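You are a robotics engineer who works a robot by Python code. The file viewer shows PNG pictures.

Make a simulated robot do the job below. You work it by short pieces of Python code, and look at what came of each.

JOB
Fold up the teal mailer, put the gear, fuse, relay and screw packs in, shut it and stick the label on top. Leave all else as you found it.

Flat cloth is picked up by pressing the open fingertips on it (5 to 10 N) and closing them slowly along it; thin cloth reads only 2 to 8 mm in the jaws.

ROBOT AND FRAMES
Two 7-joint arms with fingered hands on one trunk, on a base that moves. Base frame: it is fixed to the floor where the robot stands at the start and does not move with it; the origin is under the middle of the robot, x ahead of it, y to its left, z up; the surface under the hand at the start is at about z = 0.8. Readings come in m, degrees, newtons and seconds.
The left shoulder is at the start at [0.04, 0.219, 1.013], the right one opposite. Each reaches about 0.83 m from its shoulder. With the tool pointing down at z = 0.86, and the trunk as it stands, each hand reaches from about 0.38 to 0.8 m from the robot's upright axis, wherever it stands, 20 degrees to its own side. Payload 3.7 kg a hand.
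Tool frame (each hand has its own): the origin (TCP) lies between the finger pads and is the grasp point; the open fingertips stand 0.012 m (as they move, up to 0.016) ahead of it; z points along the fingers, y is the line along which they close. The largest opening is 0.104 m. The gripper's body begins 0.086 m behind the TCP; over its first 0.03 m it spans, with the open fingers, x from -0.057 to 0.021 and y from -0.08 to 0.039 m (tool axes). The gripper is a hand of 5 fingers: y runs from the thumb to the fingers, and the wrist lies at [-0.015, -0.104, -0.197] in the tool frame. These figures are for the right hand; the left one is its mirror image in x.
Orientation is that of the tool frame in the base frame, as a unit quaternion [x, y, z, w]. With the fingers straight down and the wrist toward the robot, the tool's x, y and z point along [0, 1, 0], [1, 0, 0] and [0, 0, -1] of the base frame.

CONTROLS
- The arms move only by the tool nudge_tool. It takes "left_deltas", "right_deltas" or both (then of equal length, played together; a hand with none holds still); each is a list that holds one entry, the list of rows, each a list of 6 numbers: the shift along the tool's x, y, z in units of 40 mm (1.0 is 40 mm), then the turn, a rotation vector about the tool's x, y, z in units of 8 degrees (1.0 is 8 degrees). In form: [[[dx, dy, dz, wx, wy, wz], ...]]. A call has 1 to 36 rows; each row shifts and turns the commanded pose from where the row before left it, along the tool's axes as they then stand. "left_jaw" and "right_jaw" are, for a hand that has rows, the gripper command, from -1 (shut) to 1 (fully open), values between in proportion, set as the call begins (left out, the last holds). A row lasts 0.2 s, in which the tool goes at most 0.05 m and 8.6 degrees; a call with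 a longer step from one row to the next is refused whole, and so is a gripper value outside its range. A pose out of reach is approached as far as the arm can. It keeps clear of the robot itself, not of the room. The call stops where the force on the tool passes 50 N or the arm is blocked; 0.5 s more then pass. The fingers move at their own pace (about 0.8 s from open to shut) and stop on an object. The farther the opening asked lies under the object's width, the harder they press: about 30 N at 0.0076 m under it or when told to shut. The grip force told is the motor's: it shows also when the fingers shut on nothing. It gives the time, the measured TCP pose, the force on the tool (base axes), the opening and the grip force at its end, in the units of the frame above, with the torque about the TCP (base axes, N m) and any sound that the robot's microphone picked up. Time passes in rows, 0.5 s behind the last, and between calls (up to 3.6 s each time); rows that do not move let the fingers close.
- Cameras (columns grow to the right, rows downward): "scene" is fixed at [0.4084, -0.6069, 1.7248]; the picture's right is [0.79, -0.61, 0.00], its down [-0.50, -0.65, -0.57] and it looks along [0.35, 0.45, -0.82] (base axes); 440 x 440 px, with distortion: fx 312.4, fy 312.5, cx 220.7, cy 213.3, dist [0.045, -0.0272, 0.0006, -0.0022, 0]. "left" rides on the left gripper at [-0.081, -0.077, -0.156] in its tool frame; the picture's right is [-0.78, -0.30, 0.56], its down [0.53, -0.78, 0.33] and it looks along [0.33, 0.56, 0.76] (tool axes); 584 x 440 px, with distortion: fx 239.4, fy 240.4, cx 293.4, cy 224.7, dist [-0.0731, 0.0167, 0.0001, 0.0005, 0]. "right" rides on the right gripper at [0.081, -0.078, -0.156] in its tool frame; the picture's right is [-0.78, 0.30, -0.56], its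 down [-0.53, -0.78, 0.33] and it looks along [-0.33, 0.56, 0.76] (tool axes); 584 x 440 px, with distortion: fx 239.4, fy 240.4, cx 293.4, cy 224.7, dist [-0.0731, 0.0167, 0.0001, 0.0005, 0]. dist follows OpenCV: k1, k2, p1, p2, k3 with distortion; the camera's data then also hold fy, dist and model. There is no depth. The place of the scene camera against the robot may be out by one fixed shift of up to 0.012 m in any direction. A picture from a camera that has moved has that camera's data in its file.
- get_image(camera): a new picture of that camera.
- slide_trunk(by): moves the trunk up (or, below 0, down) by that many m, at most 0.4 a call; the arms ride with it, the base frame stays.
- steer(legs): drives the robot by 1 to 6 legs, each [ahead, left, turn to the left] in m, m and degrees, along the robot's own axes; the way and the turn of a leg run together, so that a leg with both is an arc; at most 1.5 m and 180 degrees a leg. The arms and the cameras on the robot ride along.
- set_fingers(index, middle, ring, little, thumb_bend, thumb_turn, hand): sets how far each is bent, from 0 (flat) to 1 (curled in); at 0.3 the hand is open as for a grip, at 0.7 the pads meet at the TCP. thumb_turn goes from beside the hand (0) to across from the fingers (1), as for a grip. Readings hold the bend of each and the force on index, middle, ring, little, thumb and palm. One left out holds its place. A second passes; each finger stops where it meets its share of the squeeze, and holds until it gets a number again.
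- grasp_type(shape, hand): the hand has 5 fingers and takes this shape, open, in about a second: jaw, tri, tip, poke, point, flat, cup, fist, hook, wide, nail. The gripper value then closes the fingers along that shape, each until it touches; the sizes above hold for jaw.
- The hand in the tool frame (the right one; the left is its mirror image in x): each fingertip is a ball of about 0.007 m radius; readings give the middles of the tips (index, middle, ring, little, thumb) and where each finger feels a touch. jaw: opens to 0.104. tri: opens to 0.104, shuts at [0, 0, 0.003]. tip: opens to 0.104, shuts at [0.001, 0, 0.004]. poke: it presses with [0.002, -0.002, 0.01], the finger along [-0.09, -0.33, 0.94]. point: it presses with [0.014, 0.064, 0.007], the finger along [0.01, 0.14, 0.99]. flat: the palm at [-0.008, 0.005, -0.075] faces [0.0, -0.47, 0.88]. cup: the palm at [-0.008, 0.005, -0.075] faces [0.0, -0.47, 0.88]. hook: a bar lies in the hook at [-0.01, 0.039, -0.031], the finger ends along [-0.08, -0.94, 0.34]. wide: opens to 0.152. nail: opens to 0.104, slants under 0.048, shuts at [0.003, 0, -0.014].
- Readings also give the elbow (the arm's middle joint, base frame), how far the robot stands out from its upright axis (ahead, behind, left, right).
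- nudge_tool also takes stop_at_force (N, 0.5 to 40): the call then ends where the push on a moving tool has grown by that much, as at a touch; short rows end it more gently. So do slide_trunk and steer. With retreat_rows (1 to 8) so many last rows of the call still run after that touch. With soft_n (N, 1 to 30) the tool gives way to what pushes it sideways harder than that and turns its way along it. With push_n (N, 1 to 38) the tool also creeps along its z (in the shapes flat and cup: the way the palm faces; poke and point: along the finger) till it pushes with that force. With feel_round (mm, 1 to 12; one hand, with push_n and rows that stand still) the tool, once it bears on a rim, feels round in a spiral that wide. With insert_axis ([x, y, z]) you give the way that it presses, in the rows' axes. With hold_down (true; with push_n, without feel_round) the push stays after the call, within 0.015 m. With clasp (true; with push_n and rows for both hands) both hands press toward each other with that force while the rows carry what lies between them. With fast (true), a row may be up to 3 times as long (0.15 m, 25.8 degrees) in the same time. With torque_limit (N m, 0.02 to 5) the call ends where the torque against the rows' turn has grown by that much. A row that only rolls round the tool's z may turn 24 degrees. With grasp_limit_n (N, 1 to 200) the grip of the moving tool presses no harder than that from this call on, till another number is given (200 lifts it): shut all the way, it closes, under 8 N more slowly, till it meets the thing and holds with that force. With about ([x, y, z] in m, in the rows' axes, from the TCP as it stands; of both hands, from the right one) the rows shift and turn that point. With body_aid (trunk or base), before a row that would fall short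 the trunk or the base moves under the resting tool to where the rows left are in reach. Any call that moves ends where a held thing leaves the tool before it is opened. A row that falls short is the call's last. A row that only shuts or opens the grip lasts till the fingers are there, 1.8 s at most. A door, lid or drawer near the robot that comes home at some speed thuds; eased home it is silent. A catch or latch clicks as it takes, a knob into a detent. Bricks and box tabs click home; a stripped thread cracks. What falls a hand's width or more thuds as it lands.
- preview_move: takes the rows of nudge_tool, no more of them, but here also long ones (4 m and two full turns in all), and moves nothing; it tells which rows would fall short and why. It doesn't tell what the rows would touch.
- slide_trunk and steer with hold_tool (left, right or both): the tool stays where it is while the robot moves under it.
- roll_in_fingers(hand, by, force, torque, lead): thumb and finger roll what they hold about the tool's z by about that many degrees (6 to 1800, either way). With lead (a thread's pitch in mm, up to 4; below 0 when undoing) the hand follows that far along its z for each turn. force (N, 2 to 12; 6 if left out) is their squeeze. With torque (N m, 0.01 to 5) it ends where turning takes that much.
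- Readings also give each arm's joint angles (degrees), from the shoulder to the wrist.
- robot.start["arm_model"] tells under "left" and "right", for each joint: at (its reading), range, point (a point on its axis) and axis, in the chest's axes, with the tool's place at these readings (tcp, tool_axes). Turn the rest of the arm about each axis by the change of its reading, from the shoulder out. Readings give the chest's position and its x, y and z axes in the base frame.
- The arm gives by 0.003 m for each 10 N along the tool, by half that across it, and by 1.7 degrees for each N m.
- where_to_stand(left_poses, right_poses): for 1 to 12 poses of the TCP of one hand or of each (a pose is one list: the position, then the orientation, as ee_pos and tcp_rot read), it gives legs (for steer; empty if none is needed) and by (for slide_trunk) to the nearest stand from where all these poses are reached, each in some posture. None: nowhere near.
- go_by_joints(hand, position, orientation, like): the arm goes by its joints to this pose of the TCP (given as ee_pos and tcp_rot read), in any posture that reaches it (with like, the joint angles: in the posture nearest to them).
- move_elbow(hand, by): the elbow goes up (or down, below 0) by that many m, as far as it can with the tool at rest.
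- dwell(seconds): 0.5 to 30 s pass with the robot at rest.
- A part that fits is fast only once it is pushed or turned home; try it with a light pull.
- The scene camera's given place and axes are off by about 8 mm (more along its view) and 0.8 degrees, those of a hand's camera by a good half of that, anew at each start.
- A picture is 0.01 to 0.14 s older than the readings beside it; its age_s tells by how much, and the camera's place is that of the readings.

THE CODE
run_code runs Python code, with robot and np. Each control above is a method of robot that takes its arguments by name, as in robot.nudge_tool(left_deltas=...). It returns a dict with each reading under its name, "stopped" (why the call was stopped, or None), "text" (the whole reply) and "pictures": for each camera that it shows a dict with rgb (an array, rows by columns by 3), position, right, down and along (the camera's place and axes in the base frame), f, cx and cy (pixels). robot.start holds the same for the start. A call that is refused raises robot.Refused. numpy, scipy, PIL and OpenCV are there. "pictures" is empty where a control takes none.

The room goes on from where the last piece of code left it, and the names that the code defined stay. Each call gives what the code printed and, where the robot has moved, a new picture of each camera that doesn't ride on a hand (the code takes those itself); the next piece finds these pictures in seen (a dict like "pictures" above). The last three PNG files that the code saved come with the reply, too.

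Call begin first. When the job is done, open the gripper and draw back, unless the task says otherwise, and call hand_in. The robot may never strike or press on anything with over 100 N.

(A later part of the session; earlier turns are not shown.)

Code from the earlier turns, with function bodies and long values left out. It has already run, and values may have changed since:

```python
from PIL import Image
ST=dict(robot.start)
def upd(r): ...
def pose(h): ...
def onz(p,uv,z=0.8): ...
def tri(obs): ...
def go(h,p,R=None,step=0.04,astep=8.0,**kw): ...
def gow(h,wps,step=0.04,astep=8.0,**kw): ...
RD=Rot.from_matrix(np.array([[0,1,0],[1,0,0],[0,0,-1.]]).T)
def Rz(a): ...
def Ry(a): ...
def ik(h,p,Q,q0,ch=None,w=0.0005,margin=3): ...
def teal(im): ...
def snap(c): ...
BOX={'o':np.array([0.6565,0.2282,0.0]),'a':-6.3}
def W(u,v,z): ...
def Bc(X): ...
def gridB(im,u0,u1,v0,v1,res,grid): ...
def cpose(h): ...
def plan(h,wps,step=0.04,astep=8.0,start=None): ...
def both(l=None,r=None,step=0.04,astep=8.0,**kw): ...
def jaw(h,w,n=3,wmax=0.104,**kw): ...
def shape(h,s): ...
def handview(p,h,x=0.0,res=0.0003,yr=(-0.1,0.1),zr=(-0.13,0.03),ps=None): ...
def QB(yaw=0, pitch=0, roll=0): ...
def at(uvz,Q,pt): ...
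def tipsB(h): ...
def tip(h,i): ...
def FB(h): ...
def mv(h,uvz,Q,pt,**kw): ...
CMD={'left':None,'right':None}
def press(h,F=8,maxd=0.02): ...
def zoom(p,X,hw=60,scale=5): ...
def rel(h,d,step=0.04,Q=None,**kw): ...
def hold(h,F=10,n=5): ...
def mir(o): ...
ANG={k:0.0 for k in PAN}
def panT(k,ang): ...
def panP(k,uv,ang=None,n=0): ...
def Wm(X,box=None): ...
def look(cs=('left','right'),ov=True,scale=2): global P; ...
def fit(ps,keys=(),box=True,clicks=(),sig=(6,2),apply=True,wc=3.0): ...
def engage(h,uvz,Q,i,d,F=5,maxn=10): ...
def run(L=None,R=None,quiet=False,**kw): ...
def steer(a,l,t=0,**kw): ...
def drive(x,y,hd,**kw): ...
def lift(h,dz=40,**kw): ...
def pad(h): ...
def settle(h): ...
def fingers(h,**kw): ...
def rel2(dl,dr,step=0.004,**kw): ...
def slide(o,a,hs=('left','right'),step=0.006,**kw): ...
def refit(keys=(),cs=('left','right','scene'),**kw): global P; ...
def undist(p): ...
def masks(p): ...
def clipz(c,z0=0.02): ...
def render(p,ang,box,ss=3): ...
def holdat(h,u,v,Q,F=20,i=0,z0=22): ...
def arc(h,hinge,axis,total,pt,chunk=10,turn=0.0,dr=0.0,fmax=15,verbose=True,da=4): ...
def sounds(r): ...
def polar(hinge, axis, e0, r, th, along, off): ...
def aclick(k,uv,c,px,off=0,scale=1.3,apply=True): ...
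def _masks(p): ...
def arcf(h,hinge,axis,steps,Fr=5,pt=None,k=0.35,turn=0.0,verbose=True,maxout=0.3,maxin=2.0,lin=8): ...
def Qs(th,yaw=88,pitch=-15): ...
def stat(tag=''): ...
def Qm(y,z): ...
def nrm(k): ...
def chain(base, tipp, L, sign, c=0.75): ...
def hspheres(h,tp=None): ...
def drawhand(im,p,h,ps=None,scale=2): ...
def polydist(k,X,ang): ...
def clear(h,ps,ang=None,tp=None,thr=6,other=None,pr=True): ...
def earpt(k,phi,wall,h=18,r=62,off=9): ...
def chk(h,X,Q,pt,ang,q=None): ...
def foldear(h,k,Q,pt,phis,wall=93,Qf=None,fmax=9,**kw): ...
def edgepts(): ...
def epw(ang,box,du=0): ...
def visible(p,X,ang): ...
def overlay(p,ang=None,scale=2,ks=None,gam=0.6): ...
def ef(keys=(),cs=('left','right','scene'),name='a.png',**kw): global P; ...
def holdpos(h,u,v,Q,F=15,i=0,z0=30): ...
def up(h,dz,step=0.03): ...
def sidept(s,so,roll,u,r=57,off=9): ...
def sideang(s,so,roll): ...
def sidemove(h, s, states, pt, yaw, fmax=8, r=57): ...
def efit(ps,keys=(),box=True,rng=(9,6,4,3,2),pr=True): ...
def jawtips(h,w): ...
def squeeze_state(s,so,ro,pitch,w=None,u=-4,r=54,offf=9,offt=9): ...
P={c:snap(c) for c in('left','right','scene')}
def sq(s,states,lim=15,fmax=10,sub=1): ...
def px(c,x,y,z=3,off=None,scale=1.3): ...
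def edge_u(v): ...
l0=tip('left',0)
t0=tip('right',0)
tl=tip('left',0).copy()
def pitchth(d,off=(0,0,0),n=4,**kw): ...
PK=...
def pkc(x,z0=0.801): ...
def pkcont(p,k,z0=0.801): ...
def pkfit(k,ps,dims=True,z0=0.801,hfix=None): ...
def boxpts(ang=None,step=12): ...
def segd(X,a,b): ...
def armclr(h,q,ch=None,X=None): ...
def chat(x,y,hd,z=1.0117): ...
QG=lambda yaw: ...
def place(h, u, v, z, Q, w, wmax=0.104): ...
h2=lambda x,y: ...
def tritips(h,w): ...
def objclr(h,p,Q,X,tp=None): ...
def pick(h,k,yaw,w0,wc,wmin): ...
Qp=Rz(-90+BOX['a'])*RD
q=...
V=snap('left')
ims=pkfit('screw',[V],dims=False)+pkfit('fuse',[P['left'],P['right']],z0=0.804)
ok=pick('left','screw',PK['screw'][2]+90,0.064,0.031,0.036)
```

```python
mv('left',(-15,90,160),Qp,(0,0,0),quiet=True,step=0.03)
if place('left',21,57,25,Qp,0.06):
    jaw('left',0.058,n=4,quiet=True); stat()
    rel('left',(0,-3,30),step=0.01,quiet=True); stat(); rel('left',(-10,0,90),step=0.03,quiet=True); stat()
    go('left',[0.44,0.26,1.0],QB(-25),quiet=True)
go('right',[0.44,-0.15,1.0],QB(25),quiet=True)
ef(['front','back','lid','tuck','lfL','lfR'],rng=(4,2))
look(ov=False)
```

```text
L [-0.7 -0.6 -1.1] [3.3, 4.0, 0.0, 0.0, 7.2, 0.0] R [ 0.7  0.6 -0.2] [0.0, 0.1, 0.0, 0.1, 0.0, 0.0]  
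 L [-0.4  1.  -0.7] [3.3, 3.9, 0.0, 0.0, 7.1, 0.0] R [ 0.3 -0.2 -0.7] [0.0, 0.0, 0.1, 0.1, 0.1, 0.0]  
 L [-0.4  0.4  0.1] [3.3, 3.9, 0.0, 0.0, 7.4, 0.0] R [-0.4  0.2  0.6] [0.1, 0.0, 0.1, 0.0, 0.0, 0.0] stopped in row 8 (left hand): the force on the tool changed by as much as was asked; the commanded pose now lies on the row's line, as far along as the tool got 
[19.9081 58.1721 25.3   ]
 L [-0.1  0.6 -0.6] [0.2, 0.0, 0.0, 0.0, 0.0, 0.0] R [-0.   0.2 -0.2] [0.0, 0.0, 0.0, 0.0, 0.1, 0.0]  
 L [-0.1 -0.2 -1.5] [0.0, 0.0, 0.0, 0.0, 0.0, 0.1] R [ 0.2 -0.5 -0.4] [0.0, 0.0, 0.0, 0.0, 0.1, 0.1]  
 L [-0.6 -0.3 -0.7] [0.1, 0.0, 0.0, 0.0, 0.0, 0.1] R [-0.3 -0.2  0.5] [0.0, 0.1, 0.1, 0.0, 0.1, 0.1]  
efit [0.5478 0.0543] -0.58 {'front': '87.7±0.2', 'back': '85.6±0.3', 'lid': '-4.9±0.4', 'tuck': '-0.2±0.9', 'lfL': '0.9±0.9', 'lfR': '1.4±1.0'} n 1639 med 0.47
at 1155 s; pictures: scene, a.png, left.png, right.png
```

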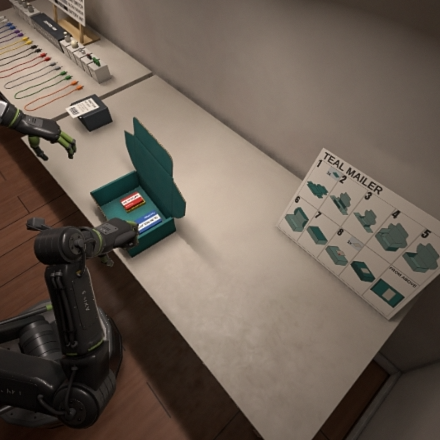

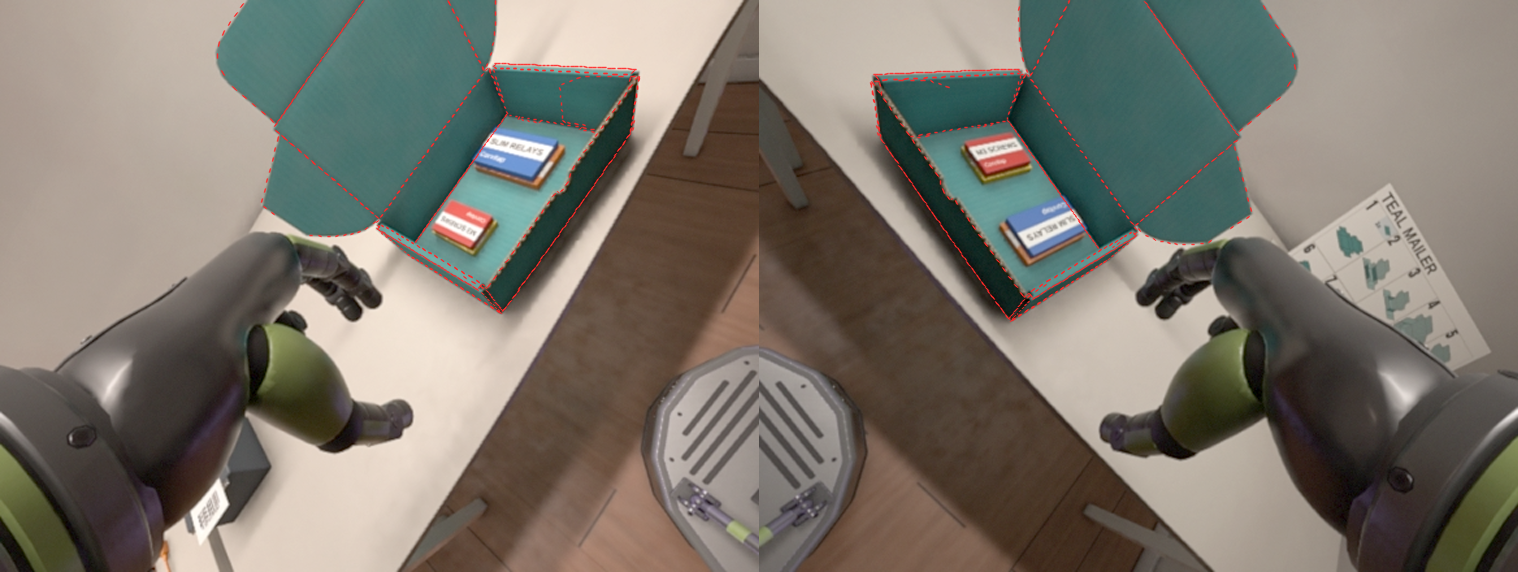

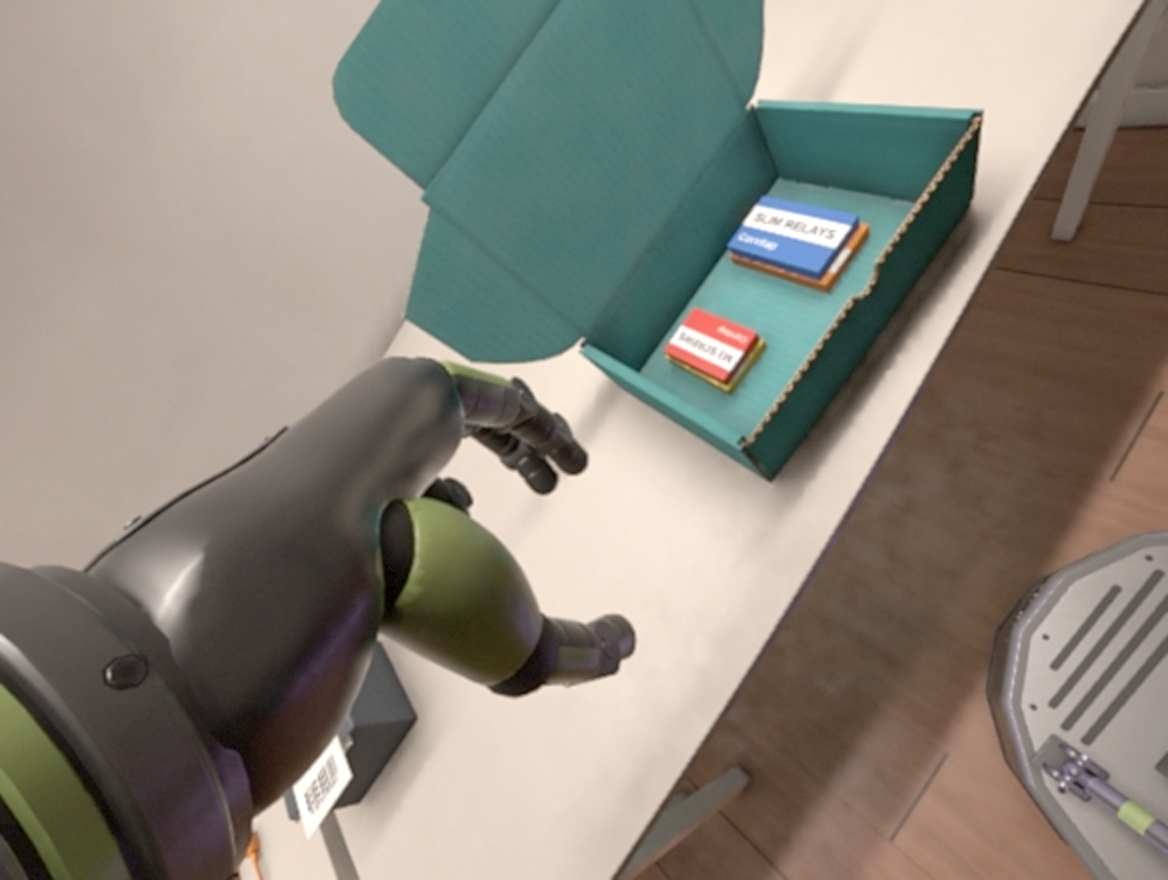

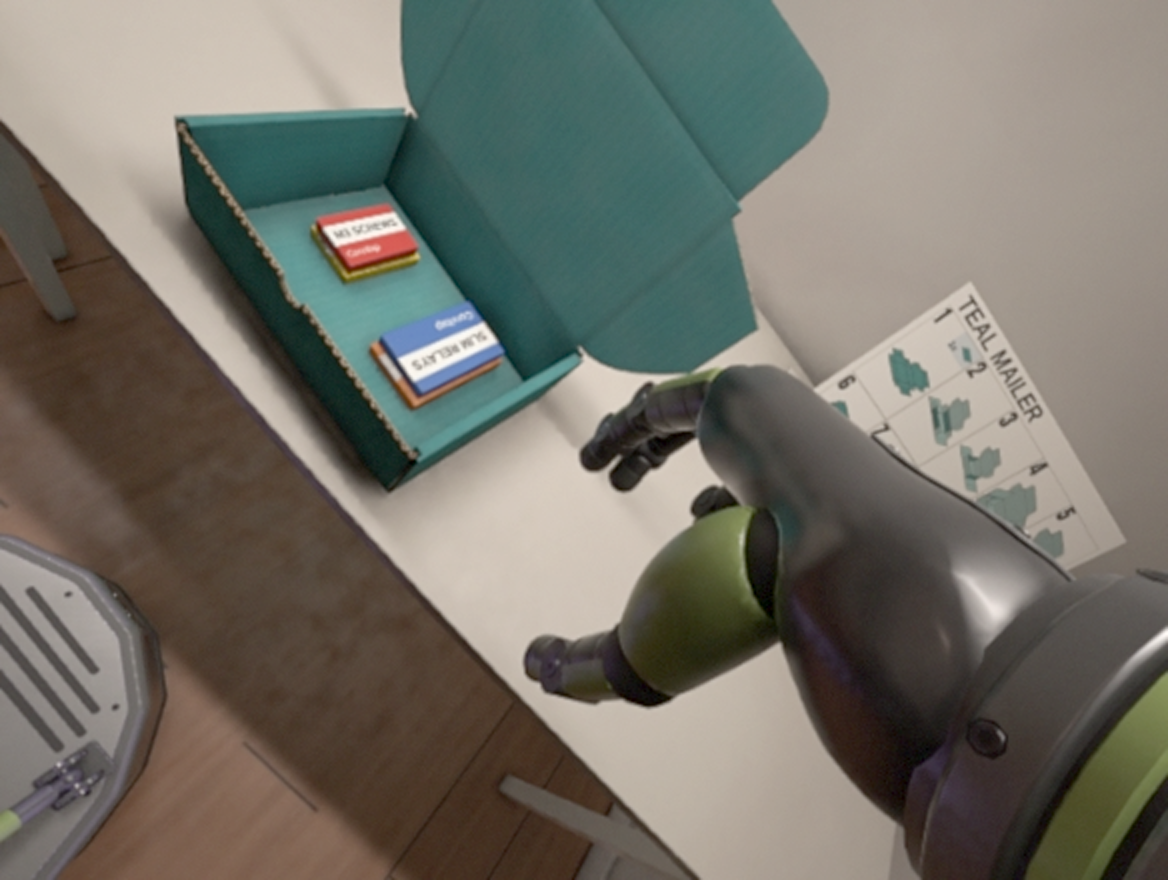

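```python
print(l0,tl,t0)
r0=l0*[-1,1,1]
TPOKE=np.array([[-0.0041,-0.0089,-0.0021],[0.0089,-0.0041,-0.0469],[0.0247,-0.0068,-0.0548],[0.0372,-0.0103,-0.0611],[-0.0059,-0.0033,-0.0405]])
TPOINT=np.array([[0.0119,0.0962,-0.0248],[-0.0098,-0.0074,-0.0567],[-0.0244,-0.0091,-0.0631],[-0.0372,-0.0091,-0.066],[0.0112,0.0363,-0.0346]])
TP={('poke','left'):TPOKE,('poke','right'):TPOKE*[-1,1,1],('point','right'):TPOINT,('point','left'):TPOINT*[-1,1,1]}
def tuckpt(phi,r=58,v=0,off=8.5,**kw): return panP('tuck',(319+r,v),{**ANG,'tuck':phi,**kw},n=-off)[0]
def lidpt(s,v=0,n=8.5,**kw): return panP('lid',(160+s,v),{**ANG,**kw},n=n)[0]
print(lidpt(150),tuckpt(0),tuckpt(95))
for bx,dz in((0.05,0.12),(0.08,0.18)):
    ch=chat(bx,0.055,0,1.0117+dz); print(bx,dz)
    sL=at(lidpt(150,3),QB(-45,-45),TP['point','left'][0]); q,e=ik('left',*sL,[60,40,-40,100,60,-40,0],ch); print(' L',q.round(),round(e,4))
    q=ST['right_joint angles']
    for phi,pit in((0,0),(30,0),(60,-5),(95,-15),(105,-20)):
        t=at(tuckpt(phi),QB(35,pit),TP['poke','right'][0]); q,e=ik('right',*t,q,ch); a={**ANG,'tuck':phi}
        print(' R',phi,q.round(),round(e,4),clear('right',t,a,TP['poke','right'],other=(*sL,TP['point','left']),pr=False),clear('left',sL,a,TP['point','left'],pr=False))
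```

```text
[-0.0025  0.0014  0.0033] [-0.0127  0.0961 -0.0258] [ 0.0119  0.0956 -0.0235]
[103.9855   0.     228.6569] [131.6426   0.     292.0059] [ 56.6459   0.     249.0294]
0.05 0.12
 L [ 41.  37. -45. 102.  57. -23.  -3.] 0.0
 R 0 [ 93.   6. -58.  52.  66. -81.   7.] 0.0 {('index2', 'tuck'): 5, ('index3', 'tuck'): 0} {('index3', 'lid'): 0, ('index3', 'tuck'): 4}
 R 30 [ 91.  10. -58.  64.  66. -84.  14.] 0.0 {('index3', 'tuck'): 0} {('index3', 'lid'): 0, ('index3', 'tuck'): 4}
 R 60 [ 86.  16. -57.  80.  62. -82.  22.] 0.0 {('index3', 'tuck'): 0} {('index3', 'lid'): 0, ('index3', 'tuck'): 4}
 R 95 [ 77.  23. -57.  97.  53. -74.  30.] 0.0 {('index3', 'tuck'): 0} {('index3', 'lid'): 0, ('index1', 'tuck'): 0, ('index2', 'tuck'): -2, ('index3', 'tuck'): -2, ('palm', 'tuck'): 5}
 R 105 [ 73.  25. -56. 102.  48. -69.  32.] 0.0 {('index3', 'tuck'): 0, ('index3', 'oth_index2'): 24} {('index3', 'lid'): 0, ('index1', 'tuck'): -6, ('index2', 'tuck'): -6, ('index3', 'tuck'): -5, ('palm', 'tuck'): -5, ('middle1', 'tuck'): 1, ('ring1', 'tuck'): 2, ('little1', 'tuck'): 6}
0.08 0.18
 L [ 32.  38. -46. 103.  53. -16.  -5.] 0.0
 R 0 [ 84.  12. -60.  70.  62. -79.  16.] 0.0 {('index2', 'tuck'): 5, ('index3', 'tuck'): 0} {('index3', 'lid'): 0, ('index3', 'tuck'): 4}
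 R 30 [ 83.  15. -59.  79.  62. -82.  22.] 0.0 {('index3', 'tuck'): 0} {('index3', 'lid'): 0, ('index3', 'tuck'): 4}
 R 60 [ 78.  20. -59.  93.  58. -80.  29.] 0.0 {('index3', 'tuck'): 0} {('index3', 'lid'): 0, ('index3', 'tuck'): 4}
 R 95 [ 69.  26. -59. 106.  46. -72.  35.] 0.0 {('index3', 'tuck'): 0} {('index3', 'lid'): 0, ('index1', 'tuck'): 0, ('index2', 'tuck'): -2, ('index3', 'tuck'): -2, ('palm', 'tuck'): 5}
 R 105 [ 65.  28. -59. 110.  40. -67.  37.] 0.0 {('index3', 'tuck'): 0, ('index3', 'oth_index2'): 24} {('index3', 'lid'): 0, ('index1', 'tuck'): -6, ('index2', 'tuck'): -6, ('index3', 'tuck'): -5, ('palm', 'tuck'): -5, ('middle1', 'tuck'): 1, ('ring1', 'tuck'): 2, ('little1', 'tuck'): 6}
at 1155 s; pictures: none, as the robot has not moved
```

```python
upd(robot.slide_trunk(by=0.12)); CMD['left']=CMD['right']=None
drive(0.05,0.055,0.0)
shape('left','point'); fingers('left',index=0,thumb_bend=1,thumb_turn=1); shape('right','poke')
jaw('left',0.0,n=1,quiet=True,grasp_limit_n=200) if False else None
tl=tip('left',0).copy(); r0=tip('right',0).copy(); print(tl,r0,pose('left')[0],pose('right')[0])
ef(['lid','tuck'],rng=(6,4,2))
QS=QB(-45,-55)
mv('left',lidpt(150,3,n=45)+[0,30,0],QS,tl,quiet=True,grasp_limit_n=200); stat(); print(ST['left_joint angles'],tip('left',0))
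gow('right',[at((60,-60,345),QB(35,0),r0),at(tuckpt(0,72+28,off=18),QB(35,0),r0)],quiet=True,grasp_limit_n=200); stat(); print(ST['right_joint angles'],tip('right',0))
mv('right',tuckpt(0,62,off=16),QB(35,0),r0,quiet=True,step=0.012); stat()
mv('left',lidpt(151,3,n=14),QS,tl,quiet=True,step=0.015); stat()
ef(['lid','tuck'],rng=(6,4,2))
```

```text
base [0.0511, 0.0569, 0.0] None
[-0.0105  0.0859 -0.0145] [0.0024 0.0042 0.0043] [0.4915 0.2552 1.1201] [ 0.4956 -0.156   1.1203]
efit [0.5469 0.0544] -0.64 {'lid': '-5.2±0.1', 'tuck': '0.3±0.6'} n 1600 med 0.46
 L [0.5 0.  0. ] [0.0, 0.0, 0.0, 0.0, 0.0, 0.0] R [-0.6  0.6 -1. ] [0.0, 0.0, 0.0, 0.0, 0.0, 0.0]  
[42.2, 48.1, -56.4, 108.2, -2.4, -4.4, 62.3] [-0.0121  0.0967 -0.0249]
 L [-0.3  0.5 -0.5] [0.0, 0.1, 0.0, 0.1, 0.0, 0.1] R [ 0.4  1.3 -0.3] [0.0, 0.1, 0.1, 0.0, 0.0, 0.1]  
[98.2, 3.7, -54.2, 45.5, 66.1, -83.9, 3.5] [0.0039 0.0006 0.0029]
 L [-0.2 -0.6  0.5] [0.1, 0.0, 0.0, 0.0, 0.0, 0.0] R [ 0.9  0.  -0.3] [0.0, 0.0, 0.0, 0.0, 0.0, 0.0]  
 L [ 0.5  0.2 -0.2] [0.0, 0.1, 0.0, 0.1, 0.1, 0.0] R [ 0.7  0.3 -0.2] [0.0, 0.0, 0.0, 0.0, 0.0, 0.0]  
efit [0.5471 0.0542] -0.62 {'lid': '-4.9±0.1', 'tuck': '-0.6±0.3'} n 888 med 0.49
at 1171 s; pictures: scene, a.png
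```

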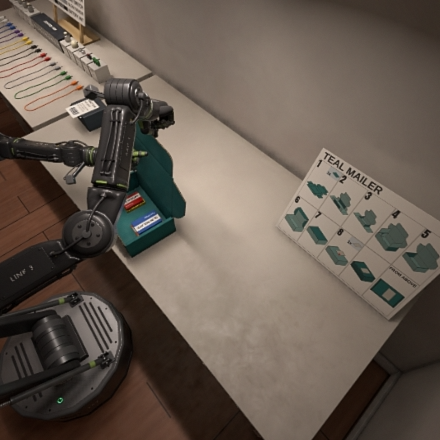

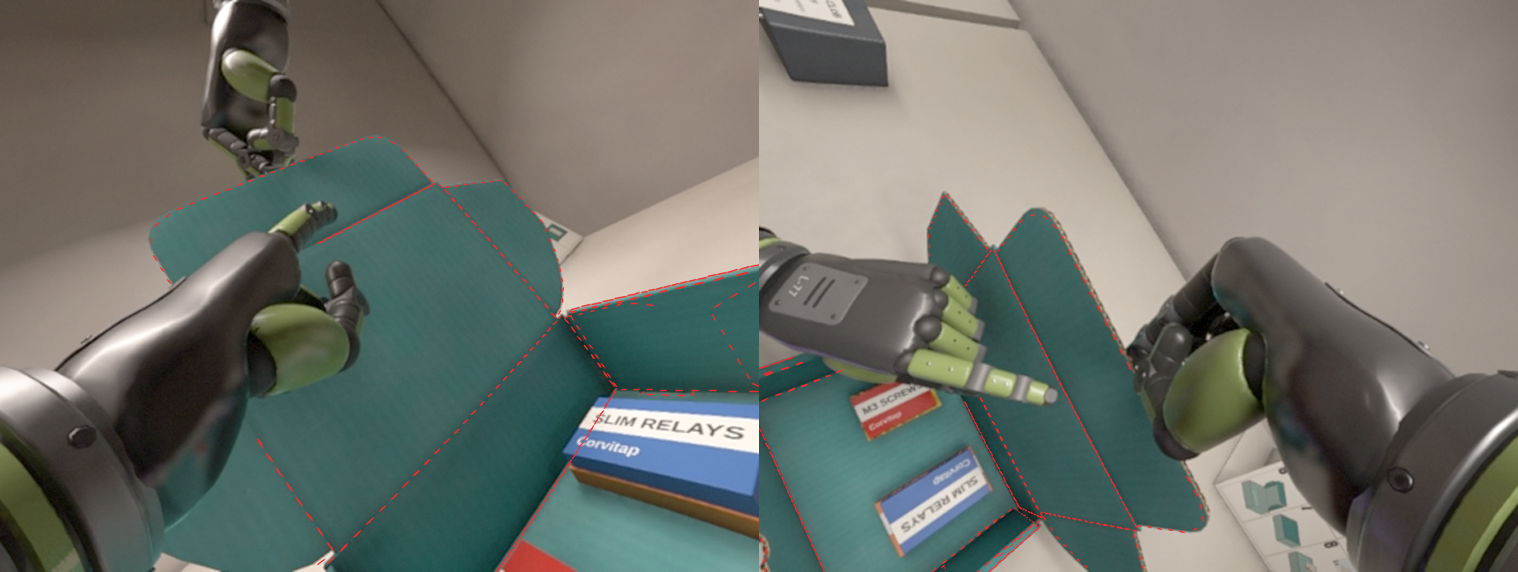

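```python
tl=tip('left',0).copy(); r0=tip('right',0).copy()
mv('left',lidpt(151,1,n=14),QS,tl,quiet=True,step=0.01); print(tipsB('left')[0],lidpt(151,1,n=14),tipsB('right')[0],tuckpt(0,62,off=16))
def tuckstep(a,b):
    # state: phi, r, pitch, s
    a=np.array(a,float); b=np.array(b,float); n=max(2,int(np.ceil(abs(b[0]-a[0])/3)))
    S=np.linspace(a,b,n+1)[1:]
    R=[at(tuckpt(x[0],x[1],**AF),QB(35,x[2]),r0) for x in S]; L=[at(lidpt(x[3],1,n=8.5,**AF),QS,tl) for x in S]
    r=run(L=L,R=R,quiet=True); stat(str(b[0])); print('   tips',tipsB('left')[0],lidpt(b[3],1,n=8.5,**AF).round(1),tipsB('right')[0],tuckpt(b[0],b[1],**AF).round(1))
AF={'lid':ANG['lid'],'back':ANG['back']}
both(at(lidpt(151,1,n=8.5),QS,tl),at(tuckpt(0,62),QB(35,0),r0),step=0.003,quiet=True); stat()
tuckstep((0,62,0,151),(15,60,0,147)); tuckstep((15,60,0,147),(30,58,0,144))
ANG['tuck']=20; ef(['lid','tuck'],rng=(12,8,6,4,2))
```

```text
[ 98.4  -1.2 230.9] [ 98.6225   1.     230.544 ] [136.4   1.8 296.3] [139.5524   0.     294.7682]
 L [-2.1 -1.1 -0.4] [0.0, 0.1, 0.0, 1.8, 0.0, 0.1] R [ 1.5 -0.7 -0.4] [0.8, 0.0, 0.0, 0.0, 0.1, 0.0]  
15.0 L [-3.6  0.3  1.7] [1.1, 0.1, 0.0, 2.7, 0.0, 0.0] R [ 2.  -0.5  0.3] [2.1, 0.1, 0.1, 0.0, 0.1, 0.1]  
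   tips [101.5  -0.4 227.7] [103.4   1.  225.7] [119.3   2.  295.9] [116.2   0.  296.7]
30.0 L [-5.6  0.4  2.3] [5.3, 0.0, 0.0, 0.6, 0.0, 0.0] R [4.8 0.5 2.5] [4.5, 0.0, 0.1, 0.0, 0.1, 0.1]  
   tips [ 97.6  -2.4 225.8] [102.9   1.  222.7] [101.    1.  294.7] [101.2   0.  293.4]
efit [0.5526 0.0557] -3.05 {'lid': '0.1±0.1', 'tuck': '15.6±0.3'} n 988 med 0.51
at 1175 s; pictures: scene, a.png
```

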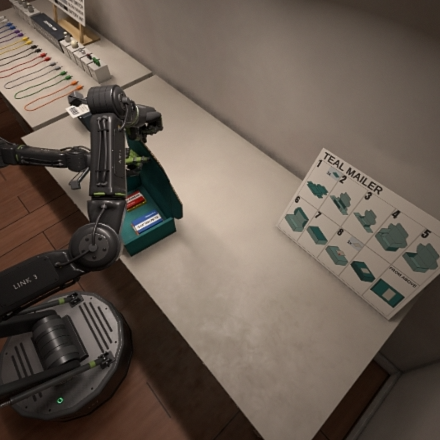

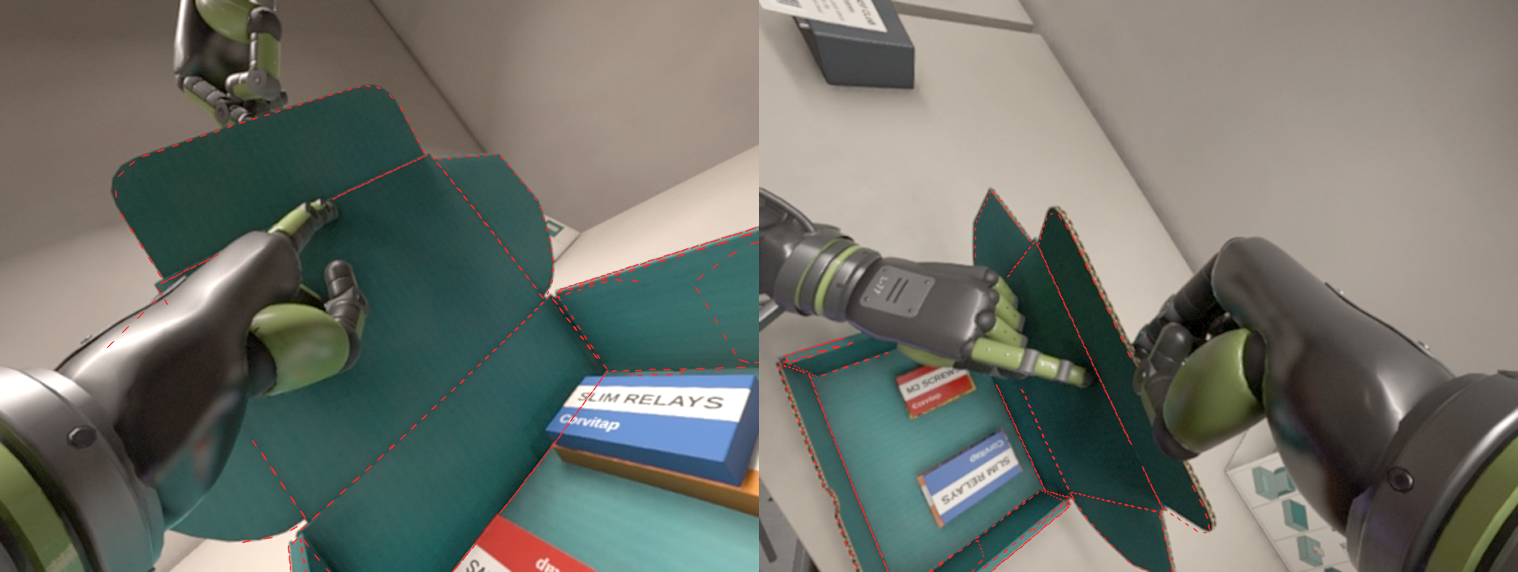

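```python
def sweep(d,dr=0,dpit=0,ldz=0,lyaw=0,ldu=0):
    hinge=lidpt(159,0,n=0); n=max(2,int(np.ceil(abs(d)/3)))
    p,Q=cpose('right'); X=Bc(p+Q.apply(r0))*1000; rv=X-hinge; ax=np.array([0,rv[1],0]); rv=rv-ax; rr=np.linalg.norm(rv)
    pl,Ql=cpose('left'); XL=Bc(pl+Ql.apply(tl))*1000; R=[];L=[]
    for j in range(1,n+1):
        t=j/n; R.append(at(hinge+ax+Ry(-d*t).apply(rv)*(rr+dr*t)/rr,Rz(BOX['a'])*Ry(dpit*t)*Rz(-BOX['a'])*Q,r0))
        L.append(at(XL+np.array([ldu,0,ldz])*t,Rz(lyaw*t)*Ql,tl))
    run(L=L,R=R,quiet=True); stat('+%d'%d); Xm=tipsB('right')[0]-hinge
    print('   r %.0f ang %.0f'%(np.hypot(Xm[0],Xm[2]),np.degrees(np.arctan2(-Xm[0],Xm[2]))),tipsB('left')[0],tipsB('right')[0])
sweep(12,-1,0,-2,8,1); sweep(15,-1,-2,-2,0,1); 
ANG['tuck']+=25; ef(['lid','tuck'],rng=(12,8,6,4,2))
```

```text
+12 L [-4.  -1.3 -1.8] [4.5, 0.0, 0.1, 0.0, 0.0, 0.0] R [3.7 1.6 0.2] [3.8, 0.0, 0.0, 0.0, 0.1, 0.0]  
   r 60 ang 20 [ 88.7   1.3 230.3] [ 79.4   0.4 294. ]
+15 L [-6.6 -0.8  2.5] [6.2, 0.0, 0.0, 0.1, 0.1, 0.1] R [ 4.2 -0.2  3.4] [5.1, 0.1, 0.0, 0.0, 0.0, 0.1]  
   r 59 ang 32 [ 94.6  -1.9 216.8] [ 69.2  -0.3 288. ]
efit [0.5667 0.0535] -3.69 {'lid': '4.4±0.1', 'tuck': '40.7±0.3'} n 976 med 0.48
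at 1178 s; pictures: scene, a.png
```

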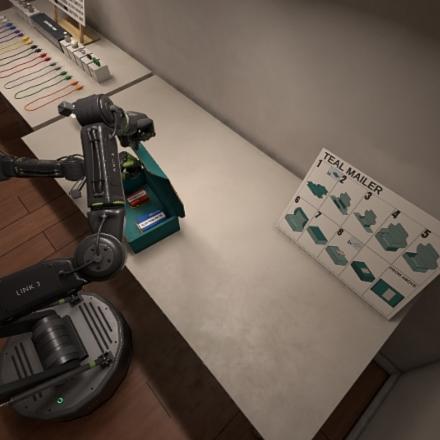

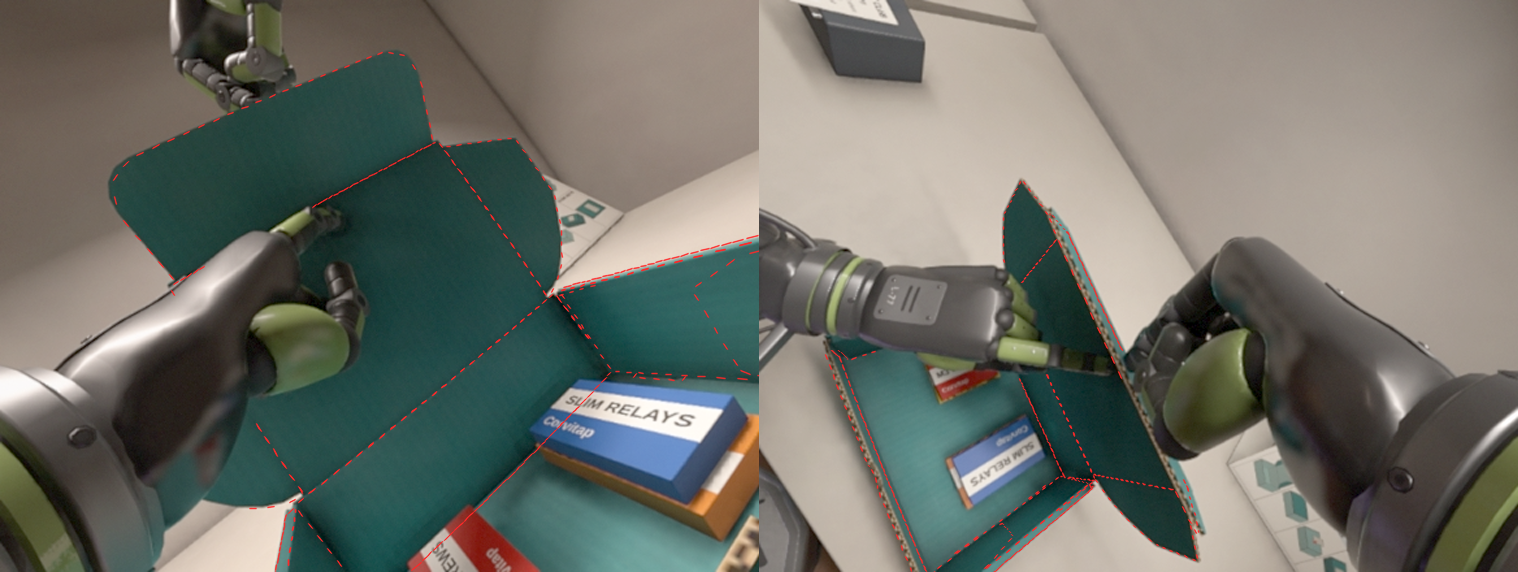

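```python
sweep(20,-1,-4,-1,0,0); sweep(20,0,-5,-1,0,0)
ANG['tuck']+=38; ef(['lid','tuck'],rng=(12,8,6,4,2))
```

```text
+20 L [-2.7 -0.5 -3.1] [6.3, 0.1, 0.1, 0.0, 0.0, 0.0] R [3.  1.2 2.8] [3.8, 0.0, 0.0, 0.0, 0.0, 0.0]  
   r 57 ang 53 [ 85.6   7.9 222.2] [ 42.2   0.6 272.3]
+20 L [-2.4 -0.6 -1.8] [2.6, 0.0, 0.0, 0.1, 0.1, 0.1] R [ 1.9 -0.1  3.8] [3.8, 0.0, 0.0, 0.0, 0.0, 0.0]  
   r 63 ang 72 [ 83.2  -0.  215. ] [ 27.9  -0.2 258. ]
efit [0.5708 0.0536] -4.12 {'lid': '3.7±0.2', 'tuck': '77.4±0.6'} n 449 med 0.72
at 1183 s; pictures: scene, a.png
```

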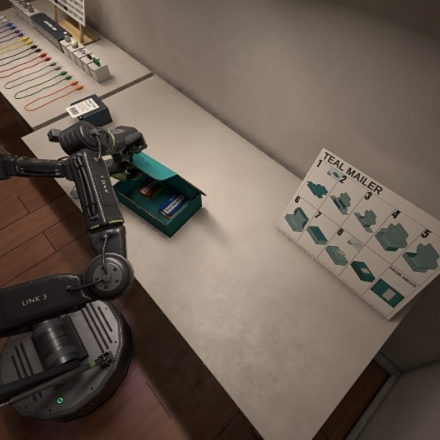

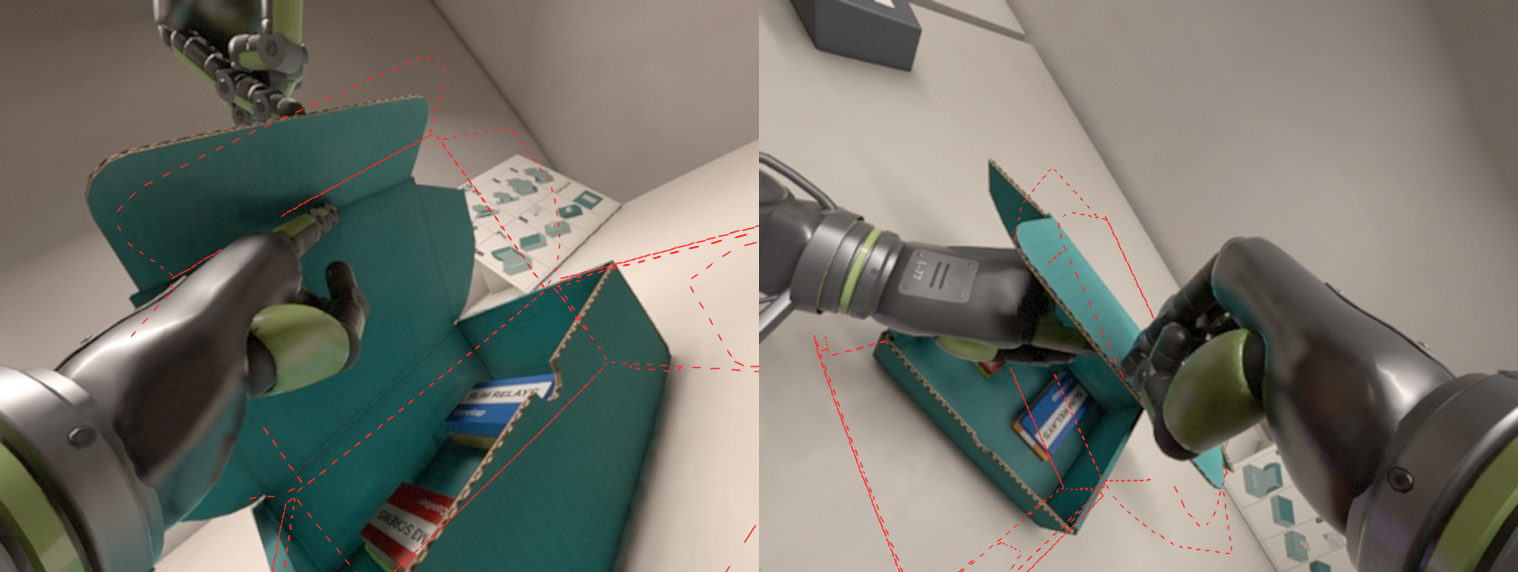

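```python
k=1/1.3
# front wall corners from both hand cameras
A,e=tri([(P['left'],np.array([612,262])*k),(P['right'],np.array([1047-759,516])*k)]); print(A,e)
B=onz(P['right'],np.array([884-759,332])*k,A[2]); print(B)
C=onz(P['left'],np.array([671,355])*k,0.802); print(C)
D,e=tri([(P['left'],np.array([458,322])*k),(P['right'],np.array([1141-759,410])*k)]); print(D,e)
look(('left','right'),ov=False)
```

```text
[ 0.5761 -0.0473  0.8924] [4.291120749220756, 2.8741649965620066]
[0.5321 0.1587 0.8924]
[ 0.6   -0.083  0.802]
[ 0.7482 -0.0385  0.882 ] [2.3644392898364903, 2.0093722164086687]
at 1183 s; pictures: left.png, right.png
```

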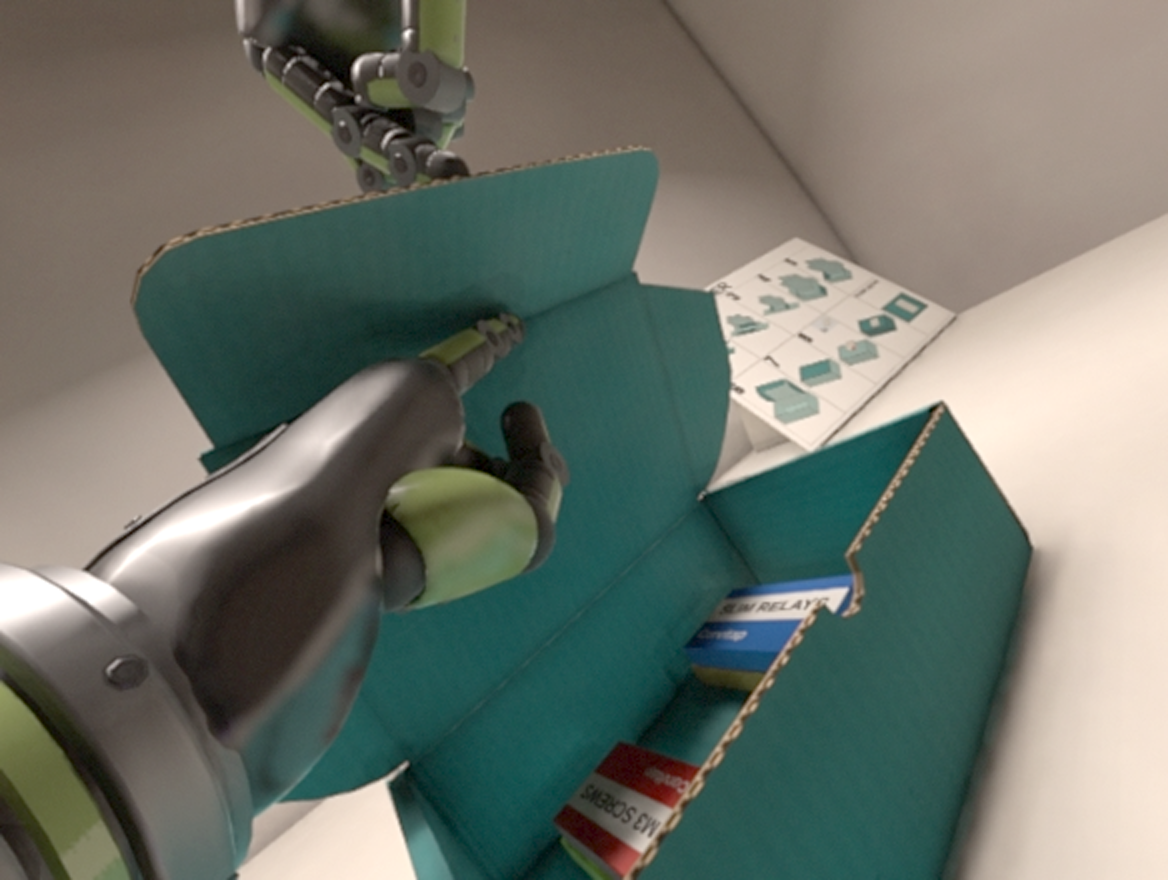

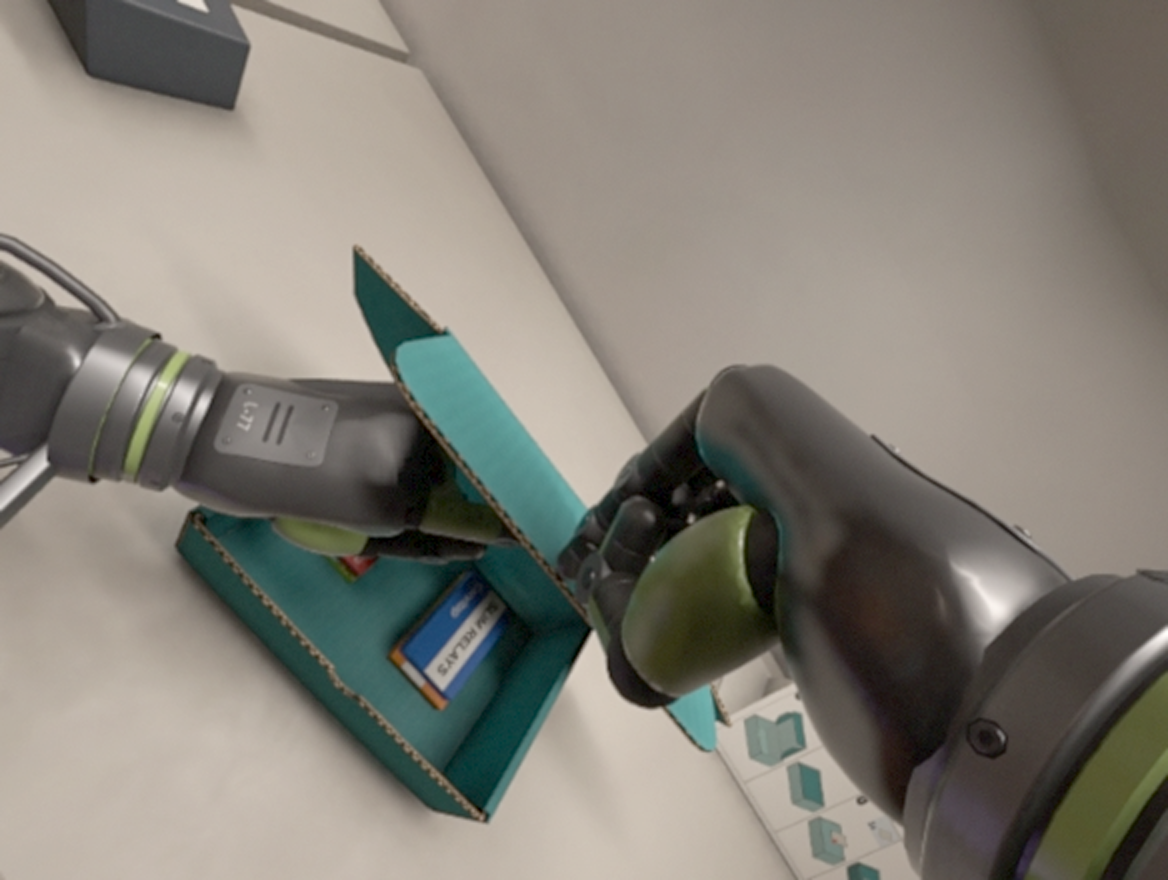

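```python
BOX['o']=np.array([0.655,0.058,0]); BOX['a']=12.; ANG['lid']=36; ANG['tuck']=35; ANG['back']=88
refit(['lid','tuck'])
ef(['lid','tuck','back'],rng=(9,6,4,2)); print(tipsB('left')[0],tipsB('right')[0],lidpt(159,0,n=0))
```

```text
fit [0.6467 0.0594] 14.4 {'lid': np.float64(29.1), 'tuck': np.float64(36.5)} cost 476.4
efit [0.6452 0.0592] 14.73 {'lid': '24.0±0.4', 'tuck': '41.7±0.4', 'back': '91.1±0.3'} n 1105 med 0.5
[  1.5 -11.8 215. ] [-51.    5.5 258. ] [ 13.1115   0.     223.4855]
at 1183 s; pictures: a.png
```

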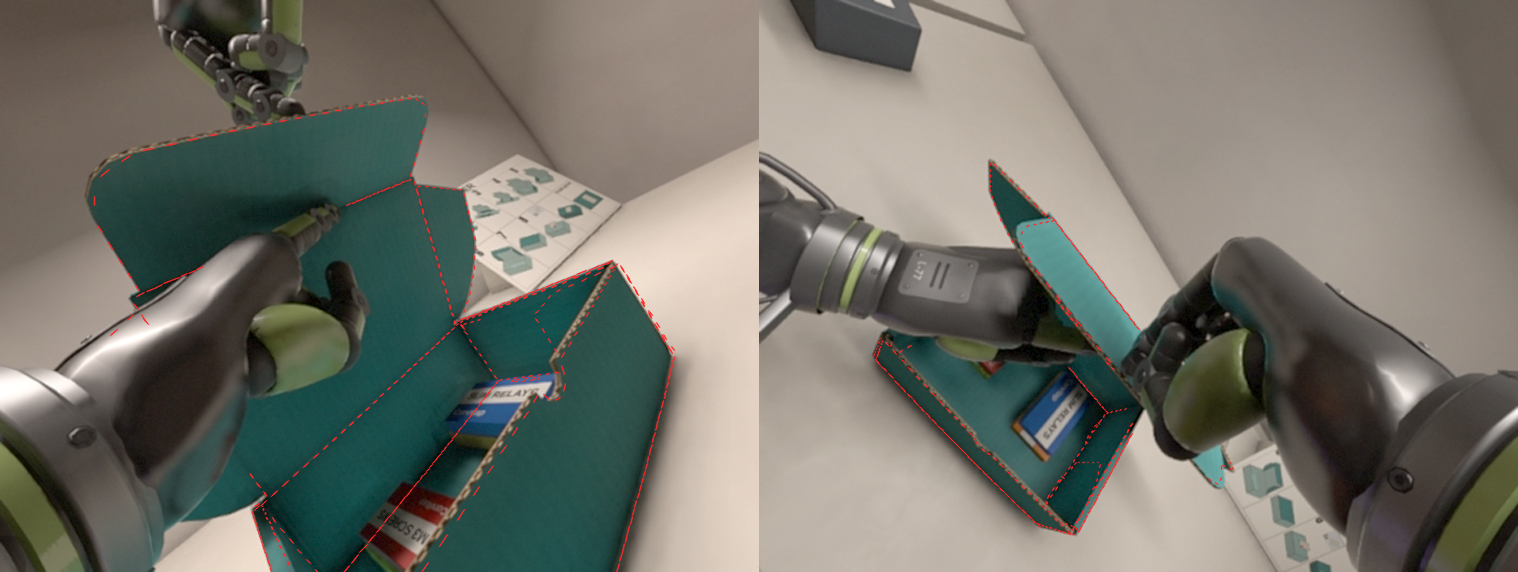

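```python
p,Q=cpose('right'); X0=Bc(p+Q.apply(r0))*1000
S=[np.array(s,float) for s in[(24,41.7,63,8.5),(8,24,58,8.5),(-8,8,58,14)]]
R=[]
for a,b in zip(S[:-1],S[1:]):
    for x in np.linspace(a,b,9)[1:]: R.append(at(tuckpt(x[1],x[2],v=X0[1],off=x[3],lid=x[0],back=89),Q,r0))
print(X0,tuckpt(41.7,63,v=X0[1],lid=24)); 
q,e=ik('right',*R[-1],ST['right_joint angles']); print(q.round(),e)
run(R=R,quiet=True); stat()
rel('right',(0,0,45),step=0.015,quiet=True); stat()
rel('left',(-40,30,-10),quiet=True)
ANG['lid']=0; ANG['tuck']=15; ANG['back']=87
refit(['lid','tuck']); ef(['lid','tuck','back'],rng=(9,6,4,2))
```

```text
[-41.2198   7.2514 253.2591] [-41.4143   7.2514 256.1446]
[100. -11. -55.  18.  61. -63.  -9.] 2.627376673271024e-05
 L [ 0.1  0.2 -0.1] [0.0, 0.1, 0.0, 0.0, 0.1, 0.0] R [0.  0.5 0.5] [0.0, 0.0, 0.0, 0.0, 0.1, 0.1]  
 L [ 0.2 -0.7  0.5] [0.0, 0.1, 0.1, 0.1, 0.0, 0.0] R [ 0.9 -1.   0.2] [0.0, 0.0, 0.0, 0.0, 0.1, 0.1]  
fit [0.6538 0.0606] 15.89 {'lid': np.float64(22.0), 'tuck': np.float64(-0.2)} cost 1274.7
efit [0.6454 0.0597] 15.22 {'lid': '19.4±0.6', 'tuck': '21.5±0.3', 'back': '83.1±0.4'} n 1037 med 0.49
at 1189 s; pictures: scene, a.png
```

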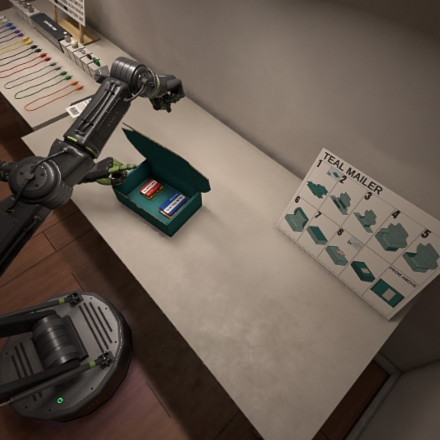

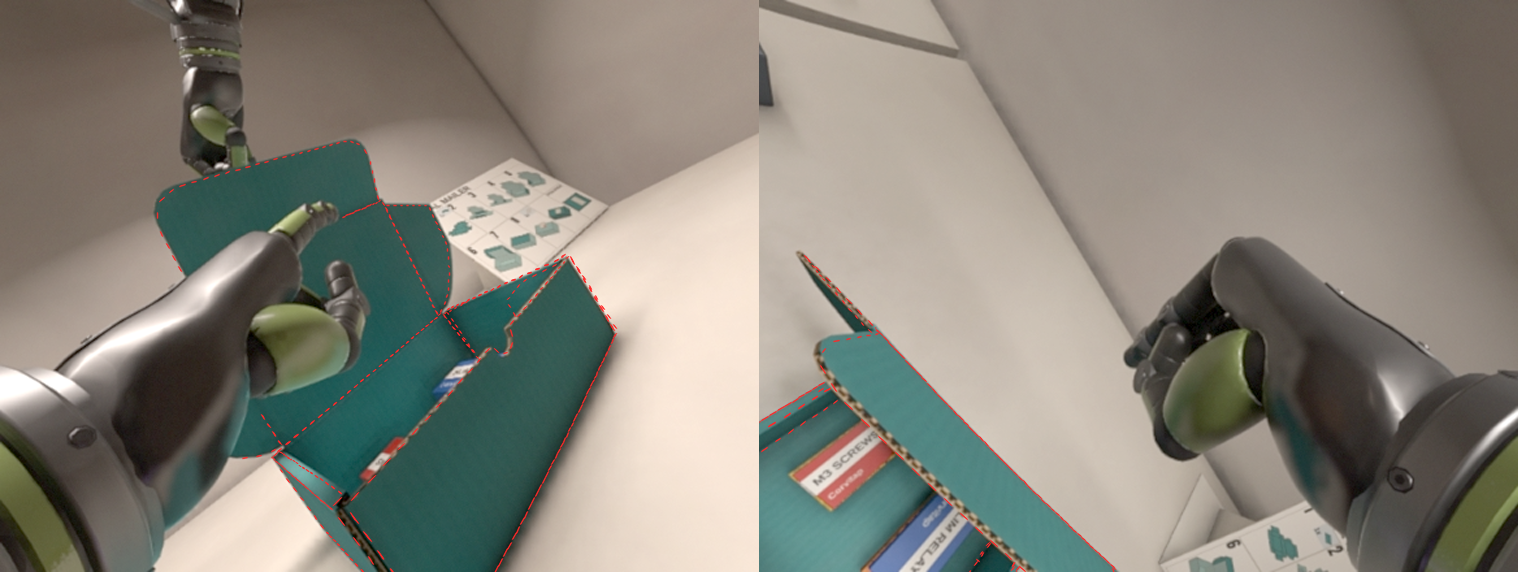

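```python
gow('right',[at((60,-120,350),QB(20,-10),r0),at((-90,-190,300),QB(20,0),r0)],quiet=True); stat()
mv('left',(-110,150,230),QB(-30,-25),(0,0,0),quiet=True); shape('left','poke'); mv('left',(-100,190,220),QB(-25,0),(0,0,0),quiet=True); stat()
shape('right','tri')
b=W(-0.53,0,0); drive(b[0],b[1],15.0,hold_tool='both'); stat(); print(ST['left_joint angles'],ST['right_joint angles'])
ef(['lid','tuck','back','front'],rng=(9,6,4,2))
l0=tip('left',0).copy(); print(l0)
```

```text
L [-0.7 -0.   0.4] [0.1, 0.1, 0.0, 0.0, 0.1, 0.0] R [ 0.6 -0.1  0.6] [0.1, 0.0, 0.1, 0.0, 0.0, 0.0]  
 L [0.5 0.3 0. ] [0.0, 0.1, 0.1, 0.0, 0.0, 0.0] R [ 0.2 -0.1 -0.1] [0.0, 0.0, 0.0, 0.0, 0.1, 0.0]  
base [0.1344, -0.0839, 15.0] None
 L [-0.2 -0.   0. ] [0.0, 0.0, 0.0, 0.0, 0.0, 0.1] R [ 0.6 -0.6  0.6] [0.0, 0.0, 0.0, 0.0, 0.0, 0.1]  
[63.7, 53.3, -39.1, 126.2, 70.5, -93.1, 34.7] [94.3, 56.0, -60.4, 118.1, 83.2, -90.6, 40.4]
efit [0.6469 0.0599] 15.08 {'lid': '8.3±0.4', 'tuck': '24.1±0.3', 'back': '90.8±0.3', 'front': '87.7±0.2'} n 1272 med 0.41
[-0.0039 -0.0074 -0.0001]
at 1201 s; pictures: scene, a.png
```

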